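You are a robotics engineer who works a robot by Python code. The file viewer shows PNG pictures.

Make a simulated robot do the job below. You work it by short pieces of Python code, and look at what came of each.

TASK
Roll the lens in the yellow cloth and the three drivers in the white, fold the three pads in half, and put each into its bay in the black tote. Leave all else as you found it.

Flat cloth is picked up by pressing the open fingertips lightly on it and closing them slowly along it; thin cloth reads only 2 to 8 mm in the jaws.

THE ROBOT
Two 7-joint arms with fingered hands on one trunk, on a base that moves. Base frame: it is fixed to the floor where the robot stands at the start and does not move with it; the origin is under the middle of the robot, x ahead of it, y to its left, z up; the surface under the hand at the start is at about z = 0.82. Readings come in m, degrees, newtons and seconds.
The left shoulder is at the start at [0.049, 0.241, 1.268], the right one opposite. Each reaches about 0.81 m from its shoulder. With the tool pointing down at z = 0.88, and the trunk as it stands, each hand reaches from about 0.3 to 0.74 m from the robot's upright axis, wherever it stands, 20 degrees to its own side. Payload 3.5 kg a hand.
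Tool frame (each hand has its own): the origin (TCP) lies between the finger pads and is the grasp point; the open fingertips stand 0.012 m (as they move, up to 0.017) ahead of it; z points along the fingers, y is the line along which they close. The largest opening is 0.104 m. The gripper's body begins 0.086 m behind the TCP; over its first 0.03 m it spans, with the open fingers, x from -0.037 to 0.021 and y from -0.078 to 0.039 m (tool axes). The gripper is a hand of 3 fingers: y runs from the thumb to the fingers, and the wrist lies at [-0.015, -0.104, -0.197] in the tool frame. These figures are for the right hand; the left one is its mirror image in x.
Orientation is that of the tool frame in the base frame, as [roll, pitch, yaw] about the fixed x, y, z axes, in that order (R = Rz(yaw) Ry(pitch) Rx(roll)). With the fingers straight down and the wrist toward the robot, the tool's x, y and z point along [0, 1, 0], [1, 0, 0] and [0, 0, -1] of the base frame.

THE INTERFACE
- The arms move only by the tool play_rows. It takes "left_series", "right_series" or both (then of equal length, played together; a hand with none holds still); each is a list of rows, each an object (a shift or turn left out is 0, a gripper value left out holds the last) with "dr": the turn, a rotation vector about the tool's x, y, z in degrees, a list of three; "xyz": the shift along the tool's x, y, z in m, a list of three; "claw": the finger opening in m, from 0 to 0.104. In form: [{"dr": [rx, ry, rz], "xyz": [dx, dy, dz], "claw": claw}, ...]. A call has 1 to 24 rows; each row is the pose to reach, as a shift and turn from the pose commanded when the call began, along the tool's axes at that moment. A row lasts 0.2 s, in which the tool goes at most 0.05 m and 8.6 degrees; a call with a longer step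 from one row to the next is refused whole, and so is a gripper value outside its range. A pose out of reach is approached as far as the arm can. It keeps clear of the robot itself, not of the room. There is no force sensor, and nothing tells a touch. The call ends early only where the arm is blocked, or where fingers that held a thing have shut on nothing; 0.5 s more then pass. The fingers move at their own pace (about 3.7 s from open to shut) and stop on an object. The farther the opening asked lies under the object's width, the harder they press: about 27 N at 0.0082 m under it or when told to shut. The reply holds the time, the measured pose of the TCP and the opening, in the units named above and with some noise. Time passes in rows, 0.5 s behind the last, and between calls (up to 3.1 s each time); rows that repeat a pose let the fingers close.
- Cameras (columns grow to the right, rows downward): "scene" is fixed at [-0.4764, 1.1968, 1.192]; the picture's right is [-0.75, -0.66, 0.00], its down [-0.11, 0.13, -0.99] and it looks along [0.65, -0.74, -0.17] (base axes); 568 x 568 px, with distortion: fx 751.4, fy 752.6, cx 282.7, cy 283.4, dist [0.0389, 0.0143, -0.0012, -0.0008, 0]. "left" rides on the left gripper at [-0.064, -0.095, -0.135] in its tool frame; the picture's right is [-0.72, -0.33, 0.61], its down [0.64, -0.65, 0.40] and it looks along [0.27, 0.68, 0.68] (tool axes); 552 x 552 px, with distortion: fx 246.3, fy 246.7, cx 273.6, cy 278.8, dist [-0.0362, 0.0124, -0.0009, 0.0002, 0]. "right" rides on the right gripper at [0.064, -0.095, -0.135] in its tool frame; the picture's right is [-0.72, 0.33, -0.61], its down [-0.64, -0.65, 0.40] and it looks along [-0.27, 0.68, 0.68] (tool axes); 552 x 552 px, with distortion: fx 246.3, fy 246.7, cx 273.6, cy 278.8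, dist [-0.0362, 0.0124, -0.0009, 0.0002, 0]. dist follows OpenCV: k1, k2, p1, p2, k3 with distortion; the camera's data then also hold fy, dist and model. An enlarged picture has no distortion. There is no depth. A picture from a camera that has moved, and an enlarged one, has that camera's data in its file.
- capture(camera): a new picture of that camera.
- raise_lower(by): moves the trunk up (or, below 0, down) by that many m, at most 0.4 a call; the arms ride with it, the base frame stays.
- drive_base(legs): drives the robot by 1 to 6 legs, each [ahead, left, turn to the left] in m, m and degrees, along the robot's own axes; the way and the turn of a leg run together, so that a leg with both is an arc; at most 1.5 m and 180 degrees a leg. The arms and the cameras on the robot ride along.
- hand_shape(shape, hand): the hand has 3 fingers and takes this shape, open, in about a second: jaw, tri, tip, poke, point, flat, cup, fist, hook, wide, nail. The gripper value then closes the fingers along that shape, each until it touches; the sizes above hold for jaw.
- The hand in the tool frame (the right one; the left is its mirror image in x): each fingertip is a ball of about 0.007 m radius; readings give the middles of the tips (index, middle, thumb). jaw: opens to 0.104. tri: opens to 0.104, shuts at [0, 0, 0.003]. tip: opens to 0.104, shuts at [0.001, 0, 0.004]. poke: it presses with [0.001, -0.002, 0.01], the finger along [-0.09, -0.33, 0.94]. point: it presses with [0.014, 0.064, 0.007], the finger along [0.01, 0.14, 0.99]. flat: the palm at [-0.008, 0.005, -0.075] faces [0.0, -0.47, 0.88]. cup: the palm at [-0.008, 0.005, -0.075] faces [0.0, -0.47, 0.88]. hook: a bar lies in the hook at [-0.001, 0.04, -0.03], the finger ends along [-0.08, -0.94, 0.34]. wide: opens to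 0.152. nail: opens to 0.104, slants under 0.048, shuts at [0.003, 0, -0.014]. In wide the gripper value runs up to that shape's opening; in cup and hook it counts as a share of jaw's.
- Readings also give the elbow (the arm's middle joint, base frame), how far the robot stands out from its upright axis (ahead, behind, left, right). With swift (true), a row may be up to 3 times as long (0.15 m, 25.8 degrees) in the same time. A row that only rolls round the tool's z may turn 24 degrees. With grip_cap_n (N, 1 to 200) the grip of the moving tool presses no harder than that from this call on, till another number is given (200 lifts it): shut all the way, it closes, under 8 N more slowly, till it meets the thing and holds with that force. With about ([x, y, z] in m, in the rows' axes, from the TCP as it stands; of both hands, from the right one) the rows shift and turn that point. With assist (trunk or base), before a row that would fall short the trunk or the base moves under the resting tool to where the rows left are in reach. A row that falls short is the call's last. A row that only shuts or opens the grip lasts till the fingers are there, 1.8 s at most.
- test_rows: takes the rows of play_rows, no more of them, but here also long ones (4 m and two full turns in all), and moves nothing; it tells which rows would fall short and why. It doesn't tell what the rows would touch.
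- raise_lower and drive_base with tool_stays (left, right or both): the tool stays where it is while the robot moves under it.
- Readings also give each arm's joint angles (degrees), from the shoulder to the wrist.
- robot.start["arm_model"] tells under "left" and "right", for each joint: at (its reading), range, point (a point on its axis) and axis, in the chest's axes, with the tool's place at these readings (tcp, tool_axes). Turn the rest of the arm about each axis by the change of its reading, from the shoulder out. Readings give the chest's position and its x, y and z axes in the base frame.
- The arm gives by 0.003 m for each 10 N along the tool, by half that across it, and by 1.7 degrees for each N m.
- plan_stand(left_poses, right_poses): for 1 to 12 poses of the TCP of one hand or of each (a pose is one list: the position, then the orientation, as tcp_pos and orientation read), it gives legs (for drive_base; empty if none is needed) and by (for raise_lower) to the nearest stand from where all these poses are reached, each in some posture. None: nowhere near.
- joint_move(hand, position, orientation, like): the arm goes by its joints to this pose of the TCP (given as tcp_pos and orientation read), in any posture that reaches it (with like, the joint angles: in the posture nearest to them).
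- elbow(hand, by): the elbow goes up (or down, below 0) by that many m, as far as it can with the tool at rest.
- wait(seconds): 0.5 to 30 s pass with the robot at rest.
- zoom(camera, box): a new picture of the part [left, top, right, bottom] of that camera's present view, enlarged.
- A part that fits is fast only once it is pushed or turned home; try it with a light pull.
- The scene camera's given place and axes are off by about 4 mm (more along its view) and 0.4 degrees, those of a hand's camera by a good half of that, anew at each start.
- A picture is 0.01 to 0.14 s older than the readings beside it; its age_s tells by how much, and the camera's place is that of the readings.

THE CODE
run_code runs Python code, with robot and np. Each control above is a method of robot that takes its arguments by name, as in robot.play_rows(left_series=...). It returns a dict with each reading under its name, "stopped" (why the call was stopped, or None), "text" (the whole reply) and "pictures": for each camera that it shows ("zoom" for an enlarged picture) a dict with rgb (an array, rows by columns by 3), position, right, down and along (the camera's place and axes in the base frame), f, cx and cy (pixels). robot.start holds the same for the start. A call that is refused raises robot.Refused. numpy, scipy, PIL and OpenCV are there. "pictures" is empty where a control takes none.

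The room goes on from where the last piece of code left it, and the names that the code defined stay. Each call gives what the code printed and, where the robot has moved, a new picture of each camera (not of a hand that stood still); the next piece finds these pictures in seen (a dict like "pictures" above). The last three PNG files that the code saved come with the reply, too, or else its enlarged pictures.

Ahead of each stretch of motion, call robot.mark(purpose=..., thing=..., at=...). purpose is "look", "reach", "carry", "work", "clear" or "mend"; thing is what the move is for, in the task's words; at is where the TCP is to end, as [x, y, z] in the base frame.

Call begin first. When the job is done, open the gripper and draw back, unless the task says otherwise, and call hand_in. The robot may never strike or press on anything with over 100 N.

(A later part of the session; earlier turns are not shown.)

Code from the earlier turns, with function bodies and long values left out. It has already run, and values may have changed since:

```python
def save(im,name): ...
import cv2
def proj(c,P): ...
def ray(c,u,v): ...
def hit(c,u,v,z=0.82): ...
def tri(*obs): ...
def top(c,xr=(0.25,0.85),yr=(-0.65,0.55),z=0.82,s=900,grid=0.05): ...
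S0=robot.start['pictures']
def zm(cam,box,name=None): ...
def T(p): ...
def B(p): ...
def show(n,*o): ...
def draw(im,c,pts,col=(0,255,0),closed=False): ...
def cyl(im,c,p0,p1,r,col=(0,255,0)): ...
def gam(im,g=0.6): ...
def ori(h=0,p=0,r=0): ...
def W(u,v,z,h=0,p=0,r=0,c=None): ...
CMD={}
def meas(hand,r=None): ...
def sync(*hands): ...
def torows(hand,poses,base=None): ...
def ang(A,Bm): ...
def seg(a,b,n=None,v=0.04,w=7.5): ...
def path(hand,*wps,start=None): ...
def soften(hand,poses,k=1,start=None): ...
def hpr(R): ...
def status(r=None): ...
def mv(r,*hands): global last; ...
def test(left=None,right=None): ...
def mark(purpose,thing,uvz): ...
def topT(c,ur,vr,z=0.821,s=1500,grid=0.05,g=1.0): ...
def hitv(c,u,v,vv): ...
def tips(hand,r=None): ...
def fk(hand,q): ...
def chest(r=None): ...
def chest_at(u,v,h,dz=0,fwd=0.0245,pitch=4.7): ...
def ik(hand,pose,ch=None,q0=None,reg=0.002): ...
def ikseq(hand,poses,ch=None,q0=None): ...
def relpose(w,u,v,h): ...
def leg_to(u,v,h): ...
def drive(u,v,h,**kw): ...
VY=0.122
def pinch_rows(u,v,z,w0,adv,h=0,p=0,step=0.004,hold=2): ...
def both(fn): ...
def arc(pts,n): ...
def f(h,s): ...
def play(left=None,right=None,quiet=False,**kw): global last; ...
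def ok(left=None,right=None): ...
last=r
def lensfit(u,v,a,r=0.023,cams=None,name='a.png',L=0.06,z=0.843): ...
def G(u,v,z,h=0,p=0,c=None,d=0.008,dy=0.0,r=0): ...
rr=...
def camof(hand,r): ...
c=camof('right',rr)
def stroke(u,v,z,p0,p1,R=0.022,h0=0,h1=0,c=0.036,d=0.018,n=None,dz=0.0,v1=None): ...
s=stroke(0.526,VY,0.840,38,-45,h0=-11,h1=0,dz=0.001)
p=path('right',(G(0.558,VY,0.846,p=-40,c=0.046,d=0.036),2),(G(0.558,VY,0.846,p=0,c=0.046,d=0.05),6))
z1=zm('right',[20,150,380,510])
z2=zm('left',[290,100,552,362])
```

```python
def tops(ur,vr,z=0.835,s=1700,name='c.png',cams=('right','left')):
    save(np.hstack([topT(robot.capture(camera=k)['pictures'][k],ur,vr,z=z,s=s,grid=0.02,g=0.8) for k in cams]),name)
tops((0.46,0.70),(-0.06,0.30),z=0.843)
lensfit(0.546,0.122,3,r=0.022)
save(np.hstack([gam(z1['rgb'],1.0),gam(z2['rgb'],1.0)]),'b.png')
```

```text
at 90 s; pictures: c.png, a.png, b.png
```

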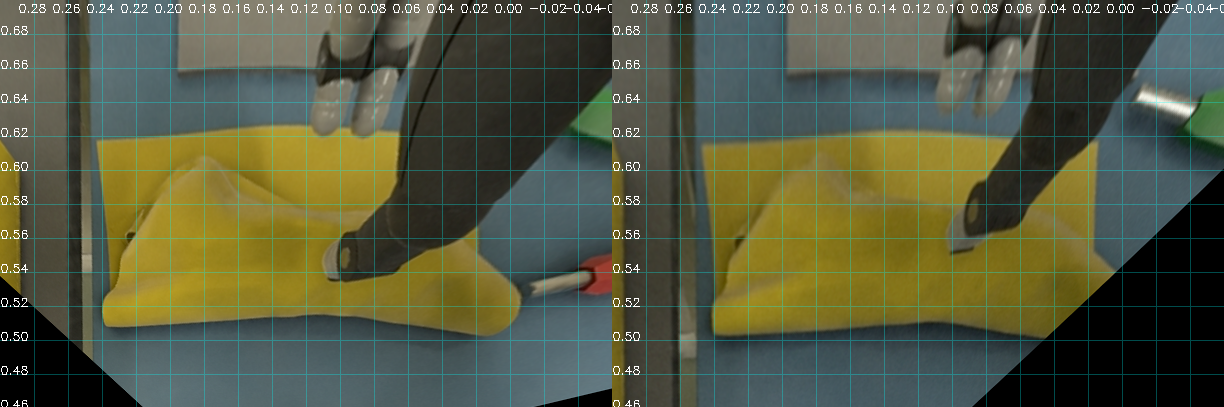

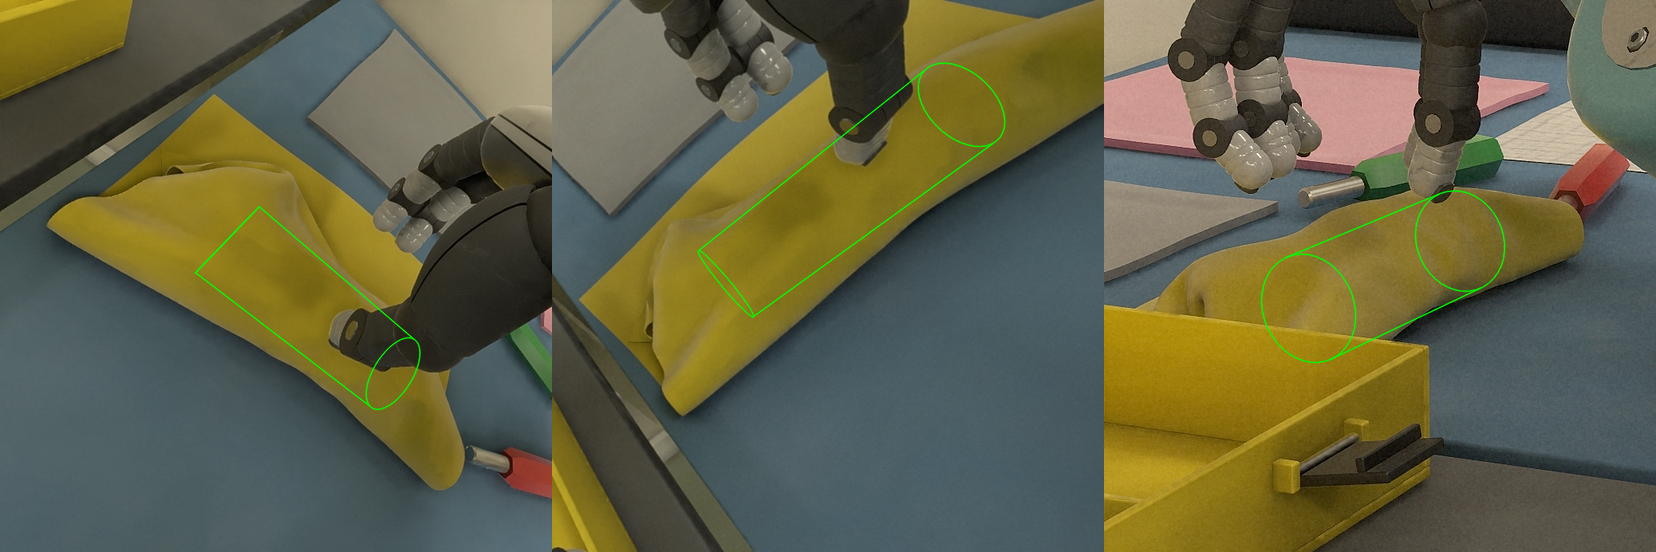

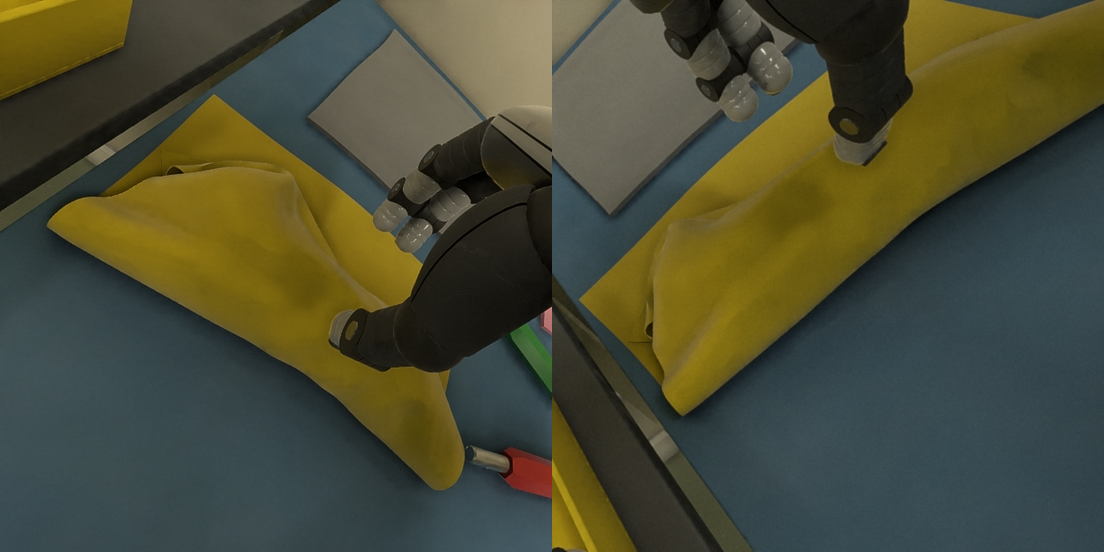

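```python
def cycle(u,v,z=0.841,p0=42,p1=-47,R=0.023,c=0.036,co=0.05,hand='right',h=0,n0=None,d=0.018):
    a=path(hand,(G(u,v,z+0.005,h=h,p=p0-2,c=co,d=d+0.028),n0) if n0 else G(u,v,z+0.005,h=h,p=p0-2,c=co,d=d+0.028),(G(u,v,z+0.002,h=h,p=p0,c=(co+c)/2,d=d+0.007),2),(G(u,v,z,h=h,p=p0,c=c,d=d),2))
    return a+stroke(u,v,z,p0,p1,R=R,h0=h,h1=0,c=c,dz=0.001,d=d)
mark('work','lens in yellow cloth',[0.595,0.118,0.854])
p=cycle(0.546,0.118)
if ok(right=p): play(right=p)
print(T(tips('right')))
z1=zm('right',[20,150,380,510]); z2=zm('left',[290,100,552,362]); z3=zm('scene',[150,290,280,420]); lensfit(0.582,0.118,0,r=0.023)
```

```text
left T [0.4693 0.2847 0.93  ] hpr [ 0.3  0.1 -0.2] w 0.0484 err [-0.2  0.5  0. ] 0.1 q [35.1, 22.9, -57.8, 123.5, 11.2, -93.0, 50.7]
right T [0.5947 0.1187 0.8555] hpr [  0.3 -47.4   0.1] w 0.0335 err [-0.2  0.7  1.2] 0.5 q [61.5, 16.6, -63.8, 54.3, 63.4, -90.1, 46.3]
base [0.0909 0.136 ] 14.7 chest [0.1228 0.142  1.2694] t 95.1 stopped None
[[0.608  0.1248 0.8353]
 [0.6084 0.1071 0.8342]
 [0.5759 0.1177 0.8715]]
at 97 s; pictures: scene, right, a.png
```

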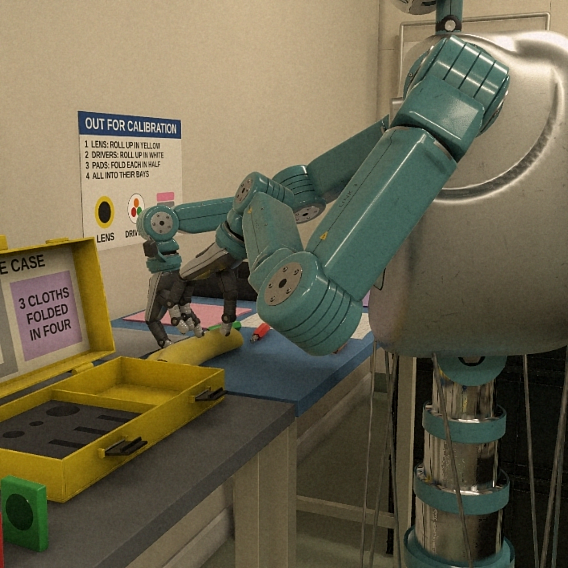

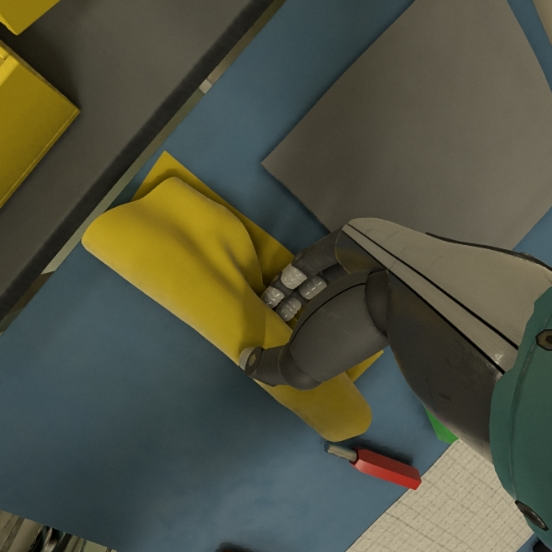

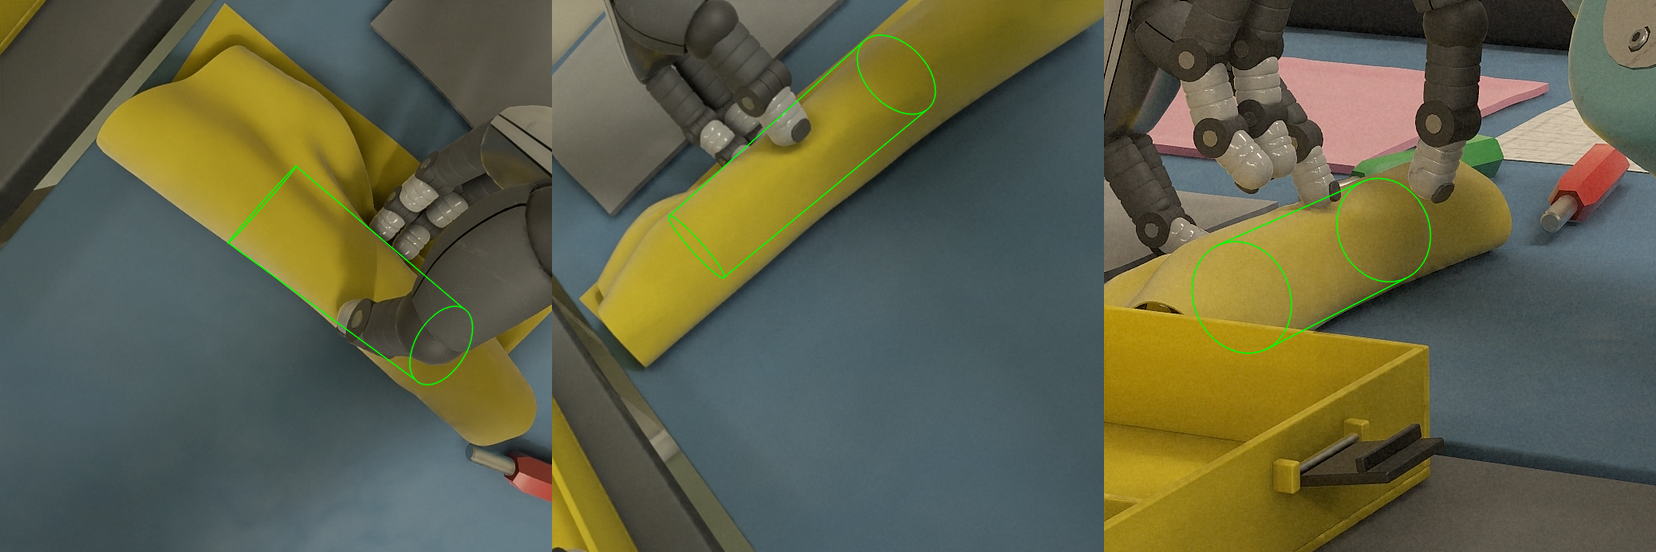

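```python
def back(u,v,u2,z=0.846,p1=-47,p0=40,co=0.05,hand='right',d=0.018):
    a=path(hand,(G(u,v,z,p=p1+6,c=co,d=d+0.018),2))
    n=int(np.ceil((p0-p1-6)/8.2))
    return a+[G(u+(u2-u)*t,v,z,p=p1+6+(p0-p1-6)*t,c=co,d=d+0.018+0.012*min(1,3*t)) for t in np.arange(1,n+1)/n]
mark('work','lens in yellow cloth',[0.548,0.118,0.882])
p=back(0.582,0.118,0.578)
if ok(right=p): play(right=p)
tops((0.48,0.72),(-0.06,0.30),z=0.843)
z1=zm('right',[20,150,380,510]); z2=zm('left',[290,100,552,362]); z3=zm('scene',[150,290,280,420]); lensfit(0.578,0.118,0,r=0.023)
```

```text
left T [0.4694 0.2845 0.9301] hpr [ 0.3  0.1 -0.2] w 0.0484 err [-0.1  0.3  0.1] 0.1 q [35.1, 22.9, -57.7, 123.5, 11.2, -93.0, 50.7]
right T [0.5472 0.1182 0.8833] hpr [-0.1 39.9  0.2] w 0.0483 err [0.1 0.2 0.5] 0.2 q [42.3, 28.8, -97.6, 109.9, -39.5, -101.7, 104.9]
base [0.0909 0.136 ] 14.7 chest [0.1228 0.1418 1.2695] t 101.5 stopped None
at 101 s; pictures: scene, right, c.png, a.png
```

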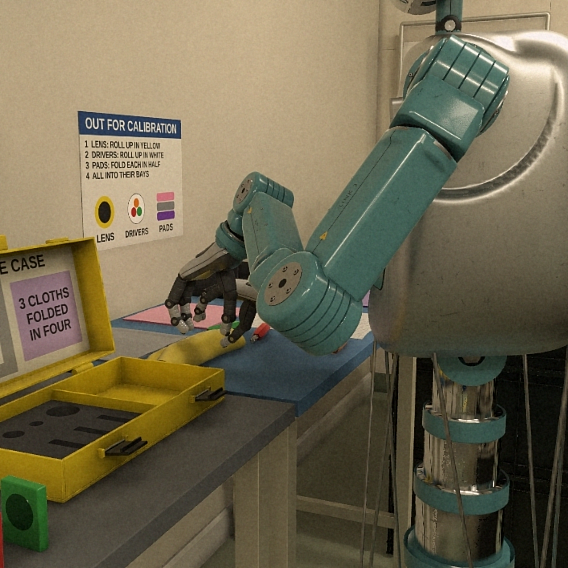

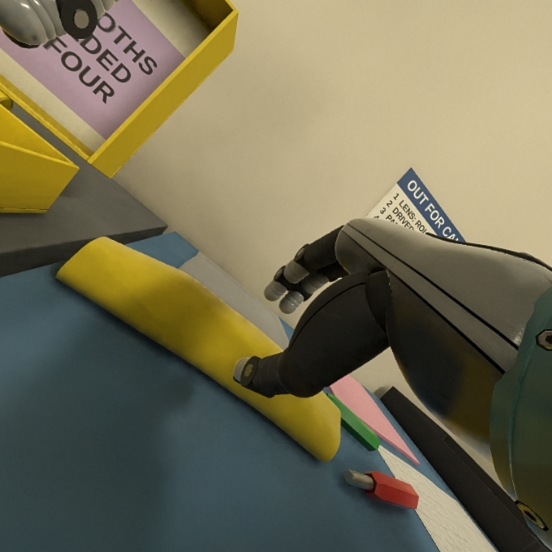

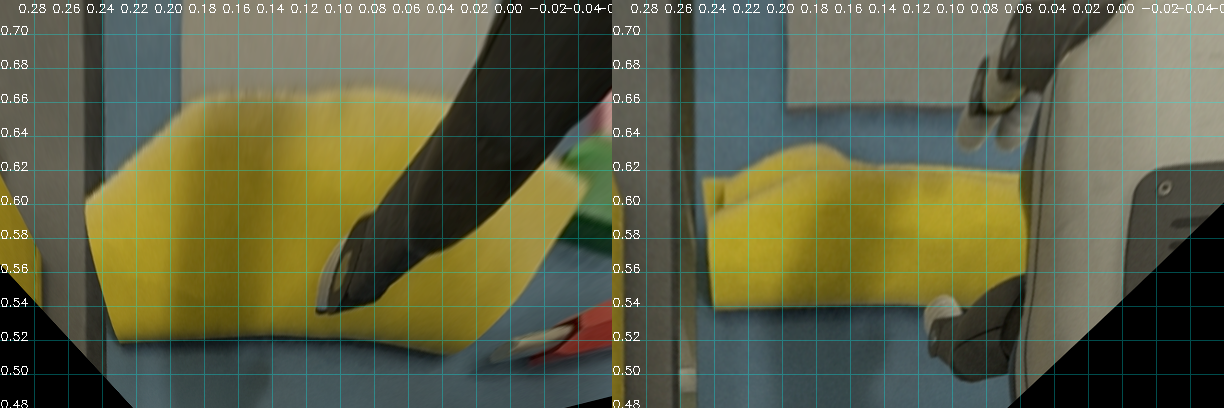

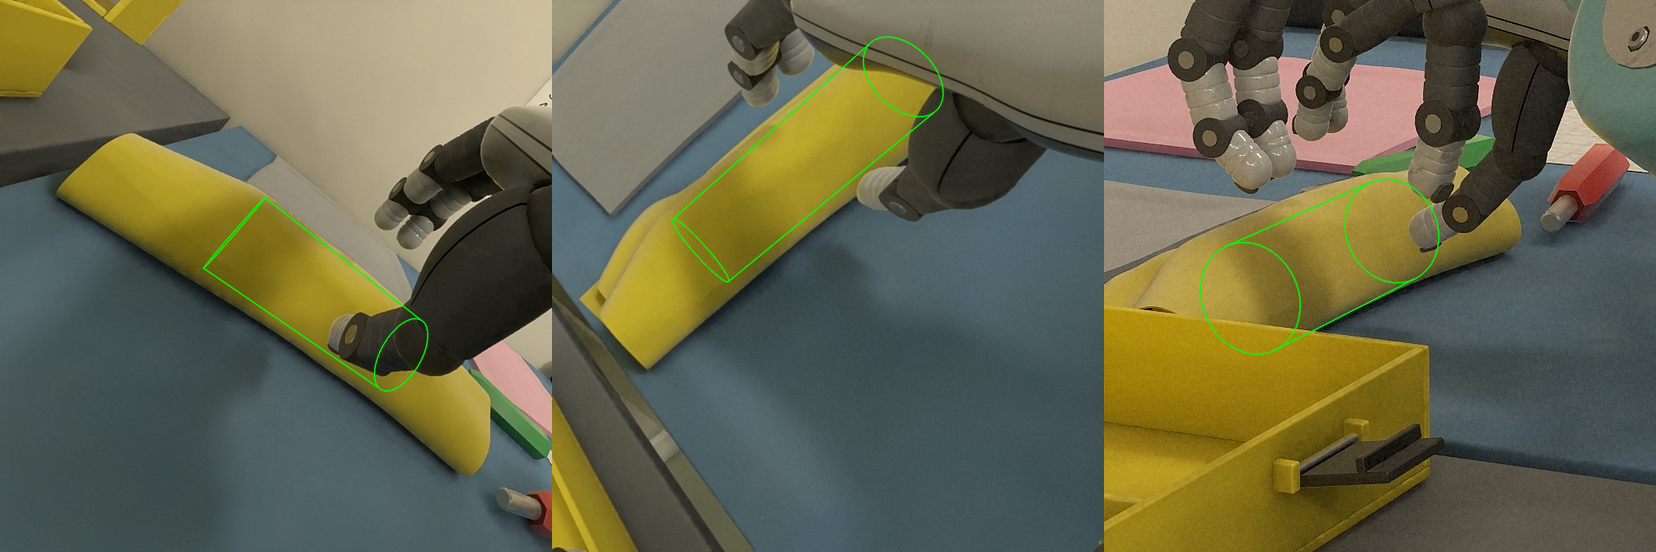

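```python
mark('work','lens in yellow cloth',[0.63,0.118,0.855])
u0=0.580
p=path('right',(G(u0,0.118,0.844,p=42,c=0.044,d=0.025),2),(G(u0,0.118,0.842,p=42,c=0.037,d=0.018),2))+stroke(u0,0.118,0.842,42,-47,R=0.024,c=0.037,dz=0.001)
if ok(right=p): play(right=p)
print(T(tips('right')))
z1=zm('right',[20,150,380,510]); z2=zm('left',[290,60,552,322]); z3=zm('scene',[130,280,260,410]); lensfit(0.617,0.118,0,r=0.023)
```

```text
left T [0.4693 0.2845 0.9301] hpr [ 0.3  0.1 -0.2] w 0.0484 err [-0.2  0.3  0.1] 0.1 q [35.1, 22.9, -57.8, 123.4, 11.2, -93.0, 50.7]
right T [0.6295 0.1189 0.8561] hpr [  0.2 -47.3   0.3] w 0.0337 err [-0.9  0.9  0.8] 0.5 q [67.7, 9.1, -66.8, 33.4, 66.6, -85.6, 35.5]
base [0.0908 0.136 ] 14.7 chest [0.1226 0.1418 1.2696] t 105.3 stopped None
[[0.6416 0.1248 0.8382]
 [0.6434 0.1082 0.8341]
 [0.6103 0.1185 0.8719]]
at 105 s; pictures: scene, right, a.png
```

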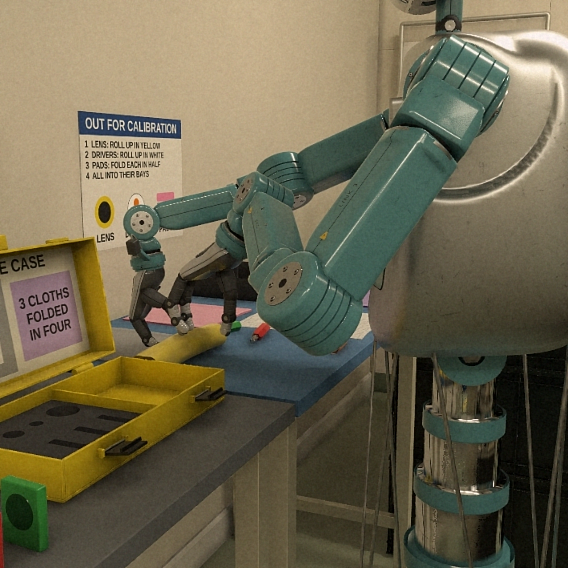

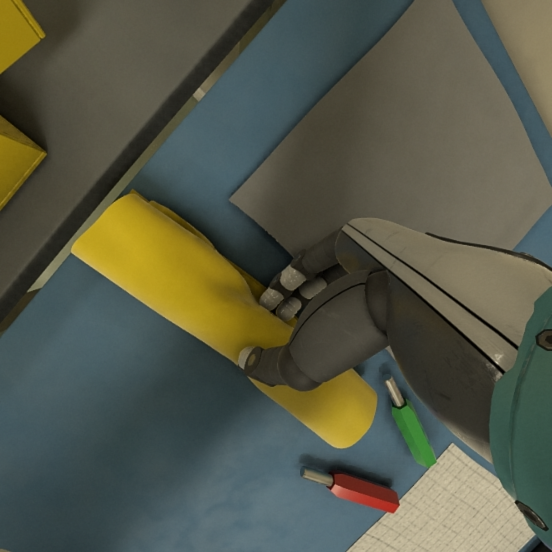

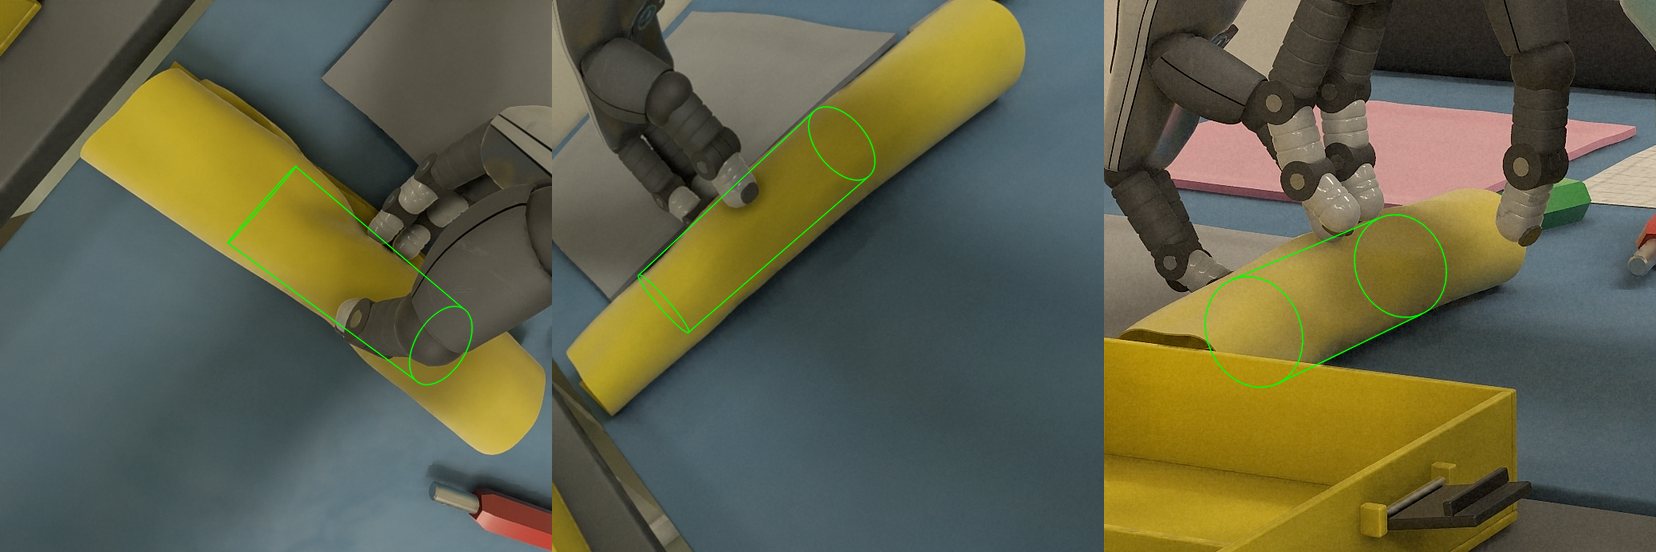

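```python
_st=status
def status(r=None):
    _st(r); r=r or last; print('out',r['stands out'],'elbows',np.round(T(r['left_elbow']),2),np.round(T(r['right_elbow']),2))
VW=-0.29
mark('clear','lens in yellow cloth',[0.54,0.08,0.92])
gr=relpose(W(0.49,VW-0.16,0.92,c=0.06),0.07,VW,0); gl=relpose(W(0.43,-0.10,0.92,c=0.045),0.07,VW,0)
pr=path('right',(G(0.617,0.118,0.847,p=-41,c=0.052,d=0.038),2),(G(0.61,0.115,0.86,p=-25,c=0.052,d=0.05),2),(gr,6))
pl=path('left',(gl,10))
if ok(right=pr,left=pl) and play(right=pr,left=pl):
    z1=zm('right',[20,100,460,540],'a.png'); z3=zm('scene',[130,280,280,430]); save(gam(z3['rgb'],0.8),'b.png')
    CY=robot.capture(camera='right')['pictures']['right']
    mark('reach','drivers',[0.43,-0.10,0.92])
    drive(0.07,VW,0)
```

```text
left T [0.3909 0.4107 0.9205] hpr [14.6  0.3 -0. ] w 0.0456 err [ 0.2 -0.4  0.5] 0.3 q [19.3, 47.9, -46.7, 140.0, 10.8, -89.0, 61.9]
right T [0.5374 0.0883 0.9198] hpr [14.6  0.2  0.2] w 0.0582 err [-0.2  0.4 -0.2] 0.3 q [55.4, 46.4, -79.2, 127.2, 21.3, -83.5, 79.7]
base [0.0909 0.136 ] 14.7 chest [0.1231 0.1419 1.2689] t 108.0 stopped None
out [0.49, 0.24, 0.52, 0.5] elbows [0.1  0.6  1.06] [ 0.43 -0.23  1.13]
leg [-0.07539651703528641, -0.42095997635973625, -14.700000000000001]
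left T [ 0.4305 -0.0844  0.92  ] hpr [0.6 0.3 0.1] w 0.0456 err [0. 0. 0.] 0.0 q [19.2, 48.0, -46.7, 140.0, 10.8, -88.9, 61.9]
right T [ 0.4955 -0.4324  0.9198] hpr [0.6 0.1 0.2] w 0.0582 err [0. 0. 0.] 0.0 q [55.4, 46.1, -79.2, 127.0, 21.4, -83.6, 79.7]
base [ 0.0768 -0.2824] 0.4 chest [ 0.1059 -0.2812  1.2689] t 116.4 stopped stopped in leg 1: the robot was blocked; the commanded pose is now the measured one
out [0.49, 0.24, 0.52, 0.5] elbows [0.19 0.17 1.06] [ 0.31 -0.72  1.13]
at 116 s; pictures: scene, right, left, a.png, b.png
```

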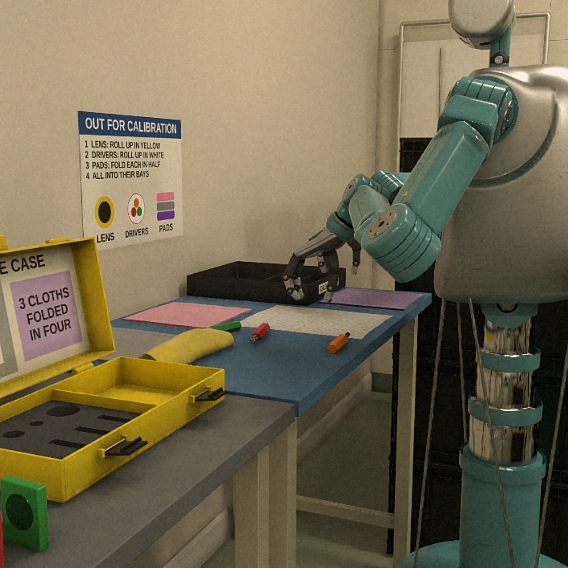

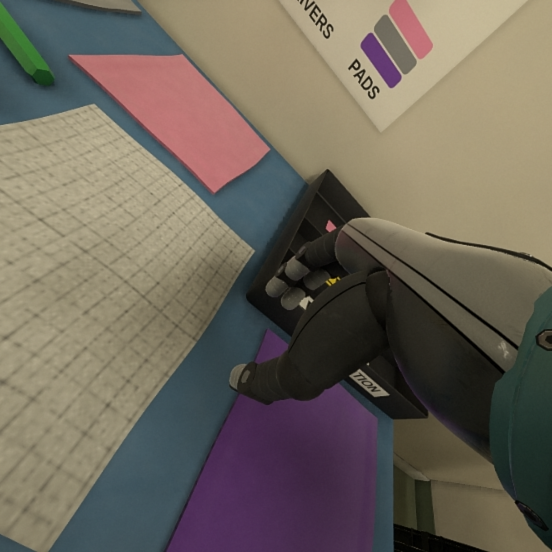

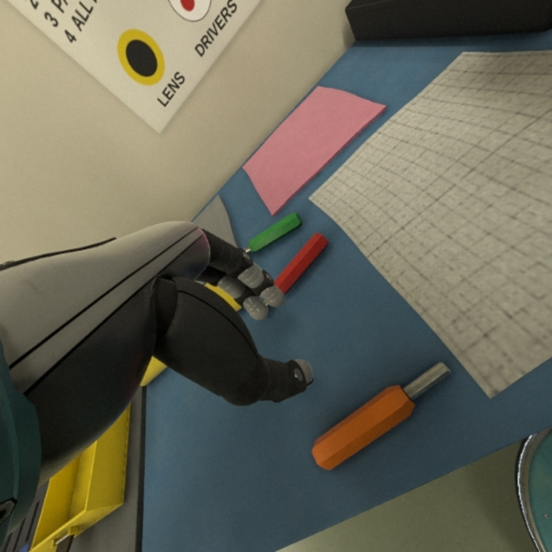

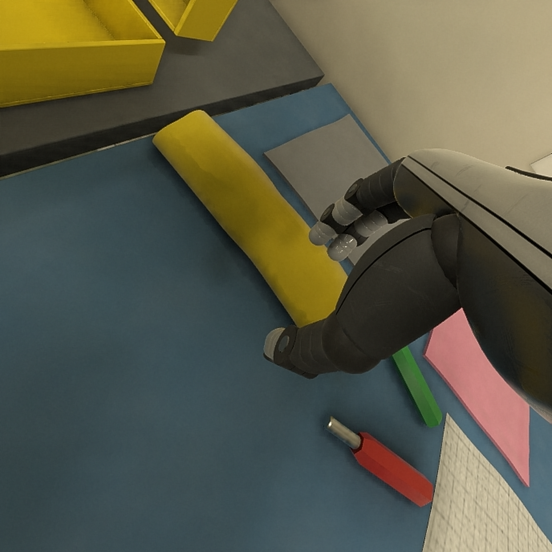

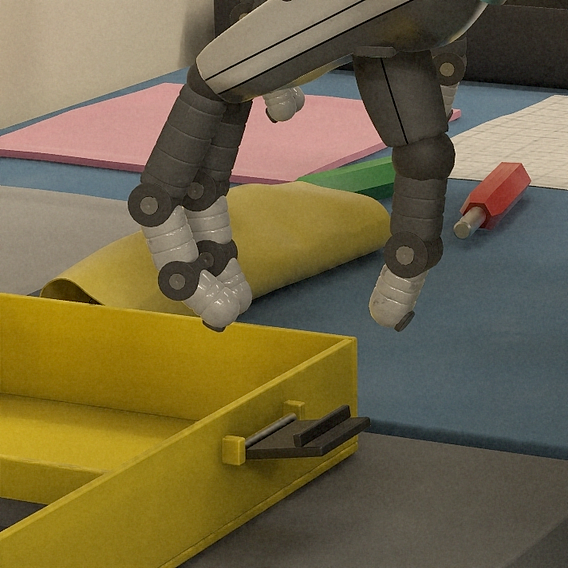

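```python
mark('mend','right elbow clear of the rack',T(CMD['right'][0]))
mv(robot.elbow(hand='right',by=-0.16),'right')
z3=zm('scene',[370,100,568,298]); save(gam(z3['rgb'],0.6),'a.png')
zl=zm('left',[220,180,480,480],'b.png')
tops((0.32,0.72),(-0.46,0.04),z=0.831,s=1300)
```

```text
left T [ 0.4305 -0.0847  0.92  ] hpr [0.6 0.3 0.1] w 0.0456 err [ 0.  -0.3  0. ] 0.0 q [19.1, 48.0, -46.7, 139.9, 10.7, -88.8, 61.9]
right T [ 0.4954 -0.4327  0.9196] hpr [0.6 0.1 0.2] w 0.0582 err [0. 0. 0.] 0.0 q [9.0, 9.0, -20.7, 126.9, -3.8, -93.2, 22.1]
base [ 0.0768 -0.2824] 0.4 chest [ 0.1059 -0.2815  1.2692] t 118.3 stopped None
out [0.49, 0.24, 0.52, 0.34] elbows [0.19 0.17 1.06] [ 0.18 -0.56  0.97]
at 118 s; pictures: scene, a.png, b.png, c.png
```

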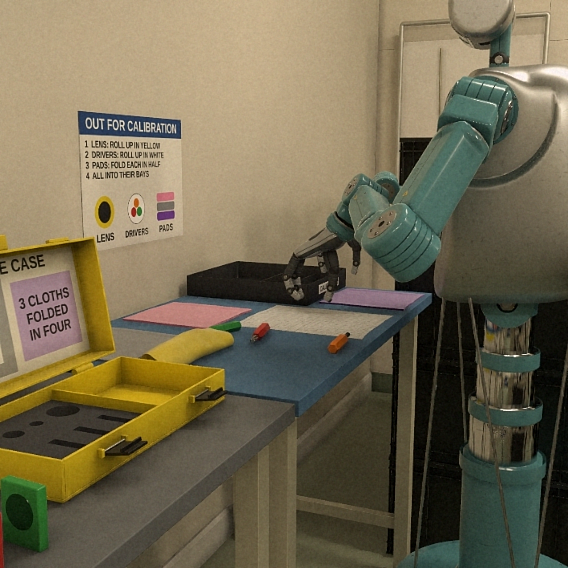

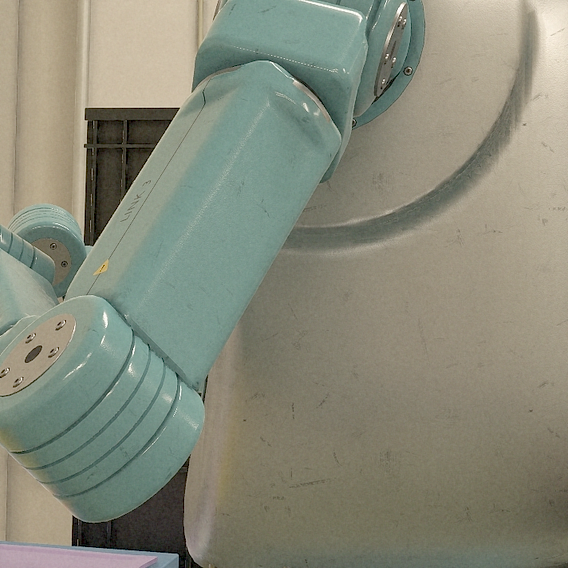

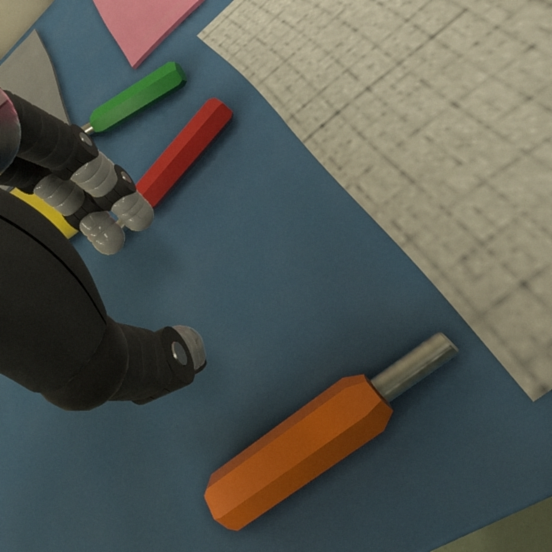

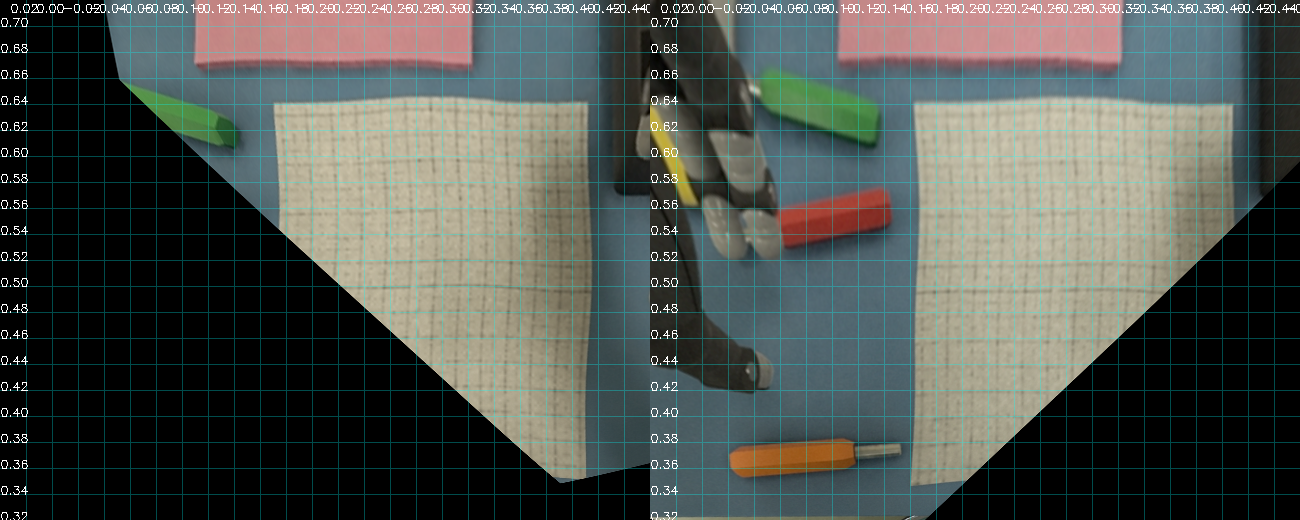

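```python
def hexd(im,c,butt,a,L=0.09,af=0.02,Ls=0.038,z0=0.82,col=(0,255,255),rot=0):
    "butt (u,v); a: heading of the shaft from +v toward +u"
    d=np.array([np.sin(np.radians(a)),np.cos(np.radians(a)),0]);e=np.array([d[1],-d[0],0]);c0=np.array([butt[0],butt[1],z0+af/2])
    t=np.radians(np.arange(6)*60+rot)[:,None];ring=af/np.sqrt(3)*(np.cos(t)*e+np.sin(t)*np.array([0,0,1.]))
    for s in(0,L): draw(im,c,B(c0+s*d+ring),col,True)
    for k in range(4): draw(im,c,B([c0+ring[k],c0+L*d+ring[k]]),col)
    draw(im,c,B([c0+L*d,c0+(L+Ls)*d]),(255,0,255))
def crop(c,box,k=4):
    x0,y0,x1,y1=box; d=dict(c); d['rgb']=cv2.resize(c['rgb'][y0:y1,x0:x1],None,fx=k,fy=k,interpolation=cv2.INTER_CUBIC)
    d['f']=c['f']*k; d['fy']=c.get('fy',c['f'])*k; d['cx']=(c['cx']-x0+0.5)*k-0.5; d['cy']=(c['cy']-y0+0.5)*k-0.5; return d
za=zm('left',[300,345,460,505]); zb=zm('left',[230,190,350,310]); zc=crop(CY,(272,370,410,508)); zd=crop(S0['left'],(250,140,388,278))
DR=dict(orange=((0.365,-0.025),180-4),red=((0.563,-0.141),-10),green=((0.618,-0.136),20))
def drfit(cams,**kw):
    ims=[]
    for c in cams:
        im=gam(c['rgb'],0.85)
        for k,(b,a) in DR.items(): hexd(im,c,b,a,**kw)
        ims.append(im[:552,:552])
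    return ims
ims=drfit((za,zb,zc,zd)); save(np.vstack([np.hstack(ims[:2]),np.hstack(ims[2:])]),'a.png')
```

```text
at 118 s; pictures: a.png
```

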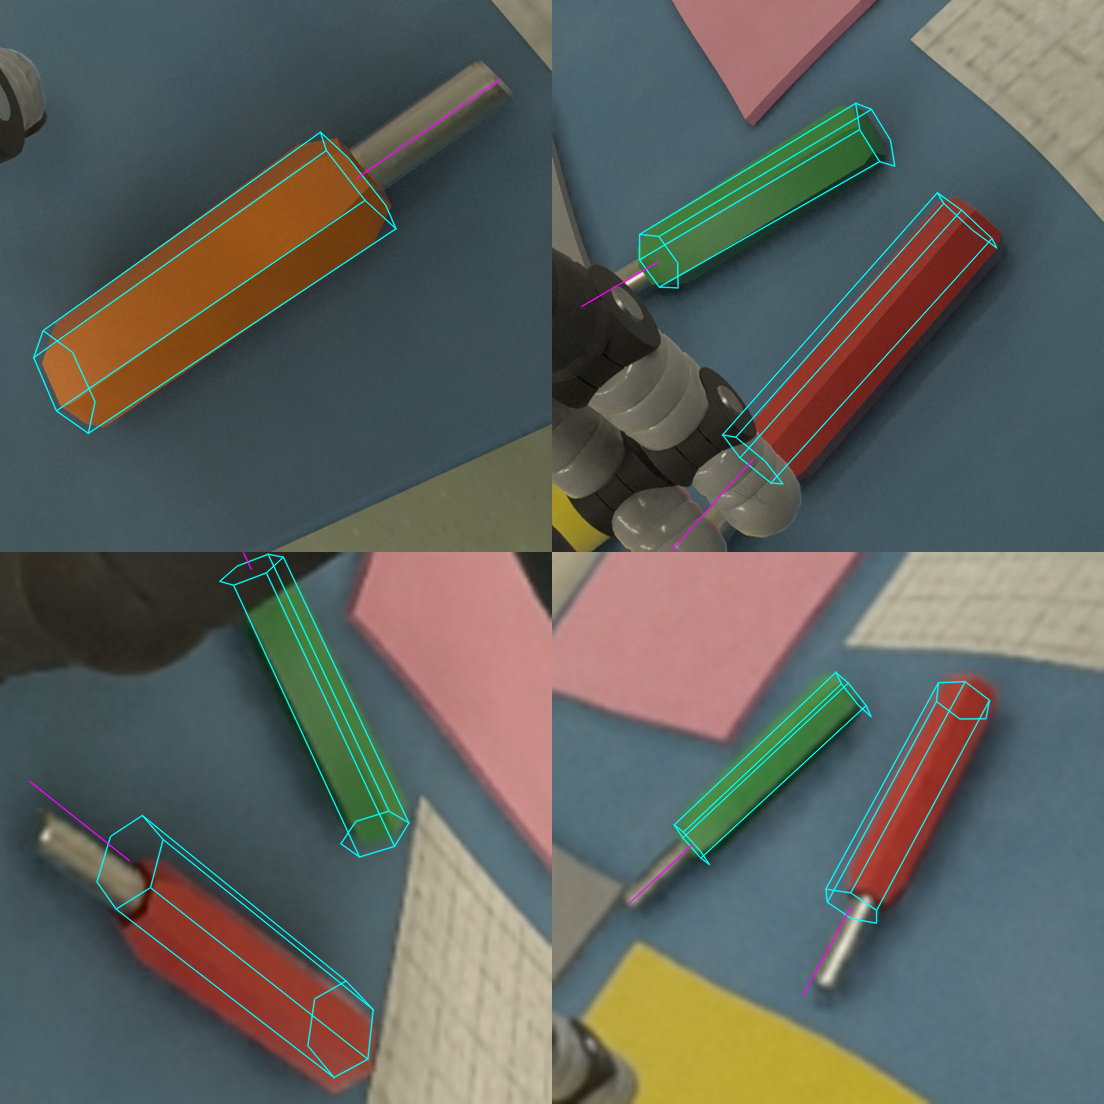

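```python
def ok2(left=None,right=None,lim=-0.69):
    if not ok(left=left,right=right): return False
    if right:
        q=last['right_joint angles']; m=0
        for w in right:
            q,e,a,el=ik('right',w,q0=q); m=min(m,el[1])
        if m<lim: print('elbow would be at',m); return False
    return True
VW=-0.288
mark('reach','orange driver',[0.369,-0.080,0.8328])
pl=soften('left',path('left',(W(0.369,-0.080,0.865,h=4,c=0.042),4),(W(0.369,-0.080,0.842,h=4,c=0.04),2),(W(0.369,-0.080,0.8328,h=4,c=0.038),2)))
pl+=[W(0.369,-0.080,0.8328,h=4,c=0.012)]*5
pr=path('right',(W(0.47,-0.51,0.92,c=0.1),6))
if ok2(left=pl,right=pr): play(left=pl,right=pr,grip_cap_n=12)
print(T(tips('left')))
z2=zm('left',[200,230,400,430],'b.png')
```

```text
left T [ 0.3691 -0.0804  0.8337] hpr [ 4.  -0.2 -0.1] w 0.0207 err [ 0.1 -0.4  0.9] 0.2 q [3.3, 49.4, -53.5, 134.8, -9.1, -77.8, 71.9]
right T [ 0.4698 -0.5095  0.9204] hpr [0.1 0.2 0.2] w 0.0966 err [-0.2  0.5  0.4] 0.3 q [1.3, 21.3, -9.9, 134.1, 9.1, -89.9, 22.1]
base [ 0.0768 -0.2824] 0.4 chest [ 0.1059 -0.2813  1.2689] t 121.9 stopped None
out [0.47, 0.24, 0.53, 0.41] elbows [0.13 0.17 1.05] [ 0.14 -0.63  0.98]
[[ 0.3856 -0.086   0.8303]
 [ 0.3864 -0.0678  0.8304]
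 [ 0.3523 -0.0813  0.831 ]]
at 122 s; pictures: scene, right, left, b.png
```

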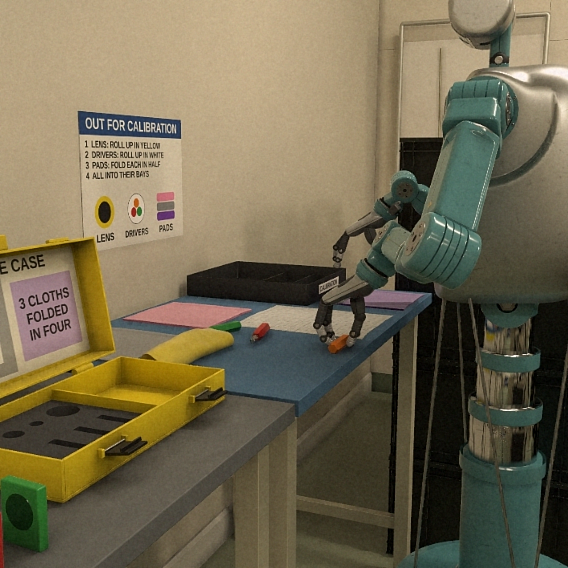

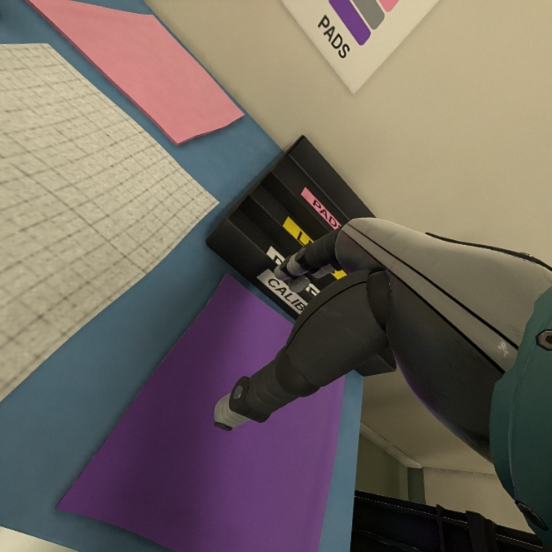

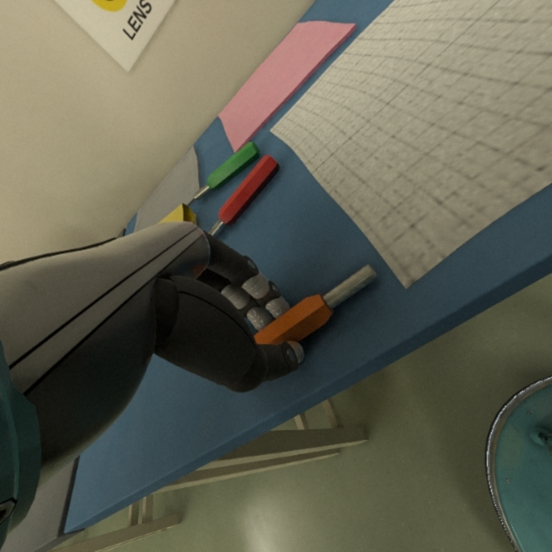

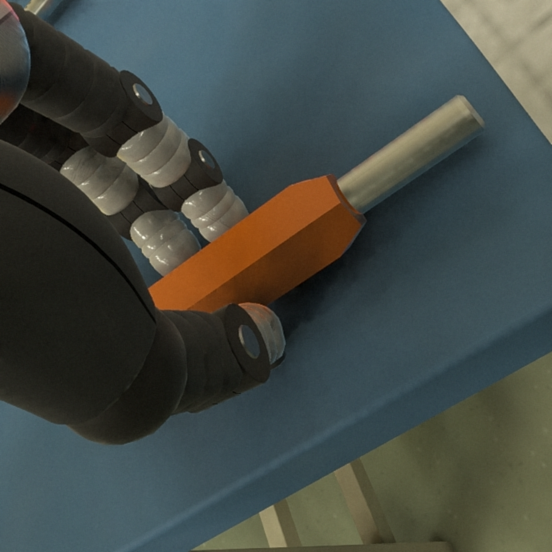

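```python
mark('carry','orange driver',[0.527,VW,0.8355])
pl=soften('left',path('left',(W(0.375,-0.088,0.865,h=4),2),(W(0.52,VW+0.01,0.865),7),(W(0.527,VW,0.845),2),(W(0.527,VW,0.8355),2)))
if ok2(left=pl): play(left=pl)
print(T(tips('left')))
z2=zm('left',[200,230,400,430],'b.png'); z3=zm('scene',[270,270,370,370],'a.png')
```

```text
left T [ 0.528  -0.2885  0.8373] hpr [-0.1  0.1 -0.3] w 0.0188 err [ 1.  -0.5  1.8] 0.3 q [32.3, 5.1, -59.5, 91.7, -5.4, -81.9, 59.7]
right T [ 0.4697 -0.5095  0.9205] hpr [0.1 0.2 0.2] w 0.0966 err [-0.3  0.5  0.5] 0.3 q [1.2, 21.3, -9.9, 134.0, 9.0, -89.8, 22.1]
base [ 0.0767 -0.2824] 0.4 chest [ 0.1056 -0.2811  1.2691] t 125.0 stopped None
out [0.51, 0.24, 0.31, 0.41] elbows [ 0.28 -0.04  1.01] [ 0.14 -0.63  0.98]
[[ 0.543  -0.295   0.8341]
 [ 0.5445 -0.277   0.8343]
 [ 0.5126 -0.2888  0.8351]]
at 126 s; pictures: scene, left, b.png, a.png
```

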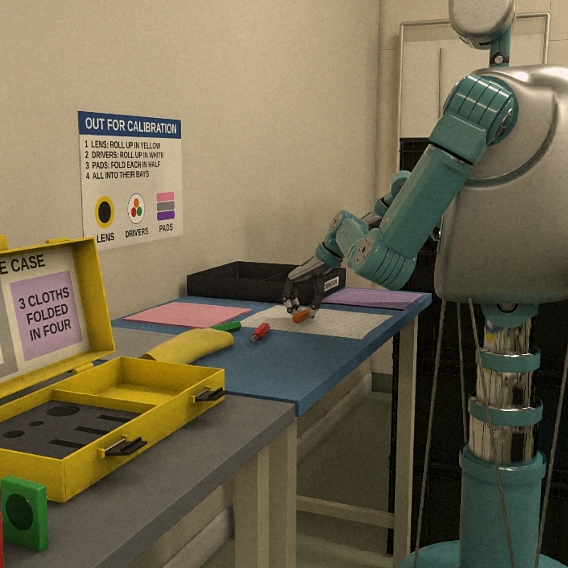

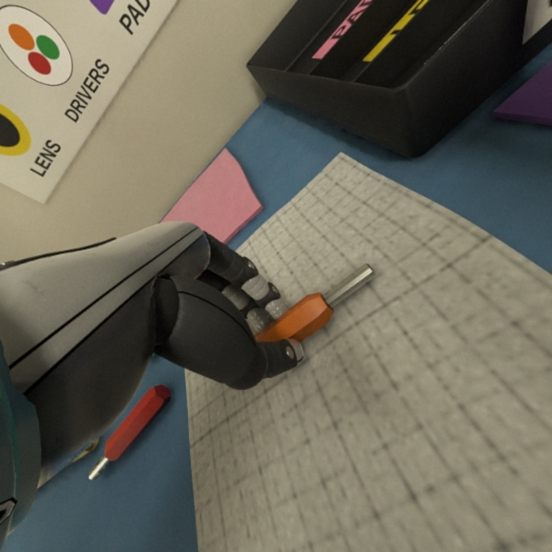

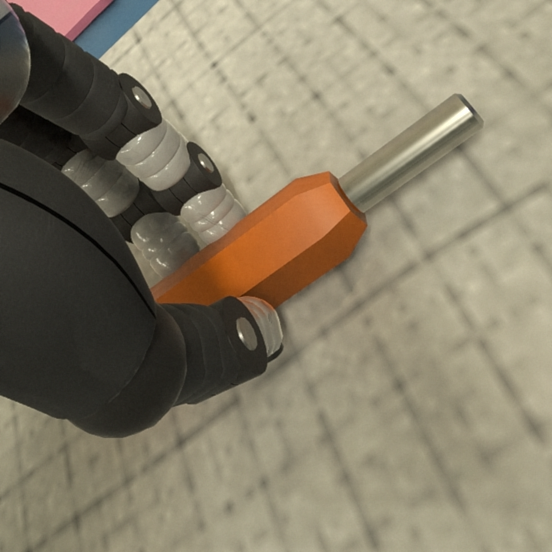

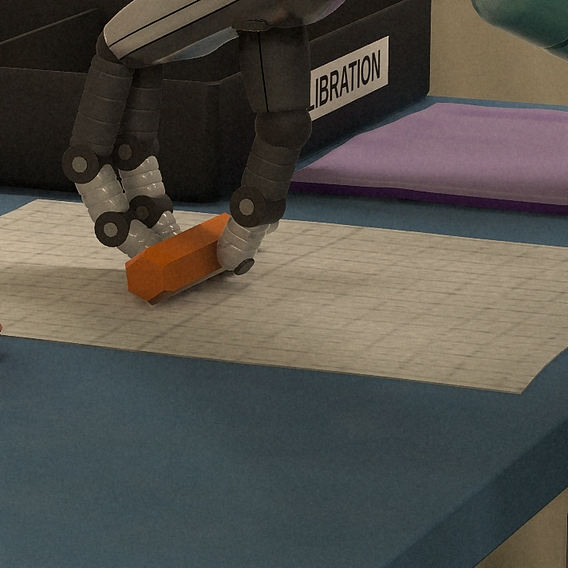

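```python
mark('clear','orange driver',[0.527,VW,0.865])
pl=path('left',(W(0.527,VW,0.8365,c=0.038),4))
pl+=soften('left',path('left',(W(0.527,VW,0.868,c=0.04),2),(W(0.547,-0.10,0.868,h=12.5),6),(W(0.548,-0.091,0.85,h=12.5),2),start=pl[-1]),start=pl[-1])
if ok2(left=pl): play(left=pl)
z2=zm('left',[200,230,400,430]); z1=zm('right',[0,50,160,210]); z4=zm('left',[392,0,552,160])
DR['orange']=((0.528,-0.233),180)
ims=drfit((z2,z1,z4),z0=0.821); save(np.hstack(ims),'a.png')
```

```text
left T [ 0.5477 -0.0911  0.8496] hpr [12.4 -0.  -0.3] w 0.0402 err [-0.3 -0.1 -0.4] 0.3 q [25.8, 29.7, -44.2, 106.9, 4.8, -80.3, 59.0]
right T [ 0.47   -0.5095  0.9204] hpr [0.1 0.2 0.2] w 0.0966 err [-0.   0.5  0.4] 0.3 q [1.3, 21.3, -9.9, 134.1, 9.1, -89.9, 22.1]
base [ 0.0768 -0.2824] 0.4 chest [ 0.1059 -0.2812  1.269 ] t 130.1 stopped None
out [0.54, 0.24, 0.45, 0.41] elbows [0.24 0.09 1.02] [ 0.14 -0.63  0.98]
at 130 s; pictures: scene, left, a.png
```

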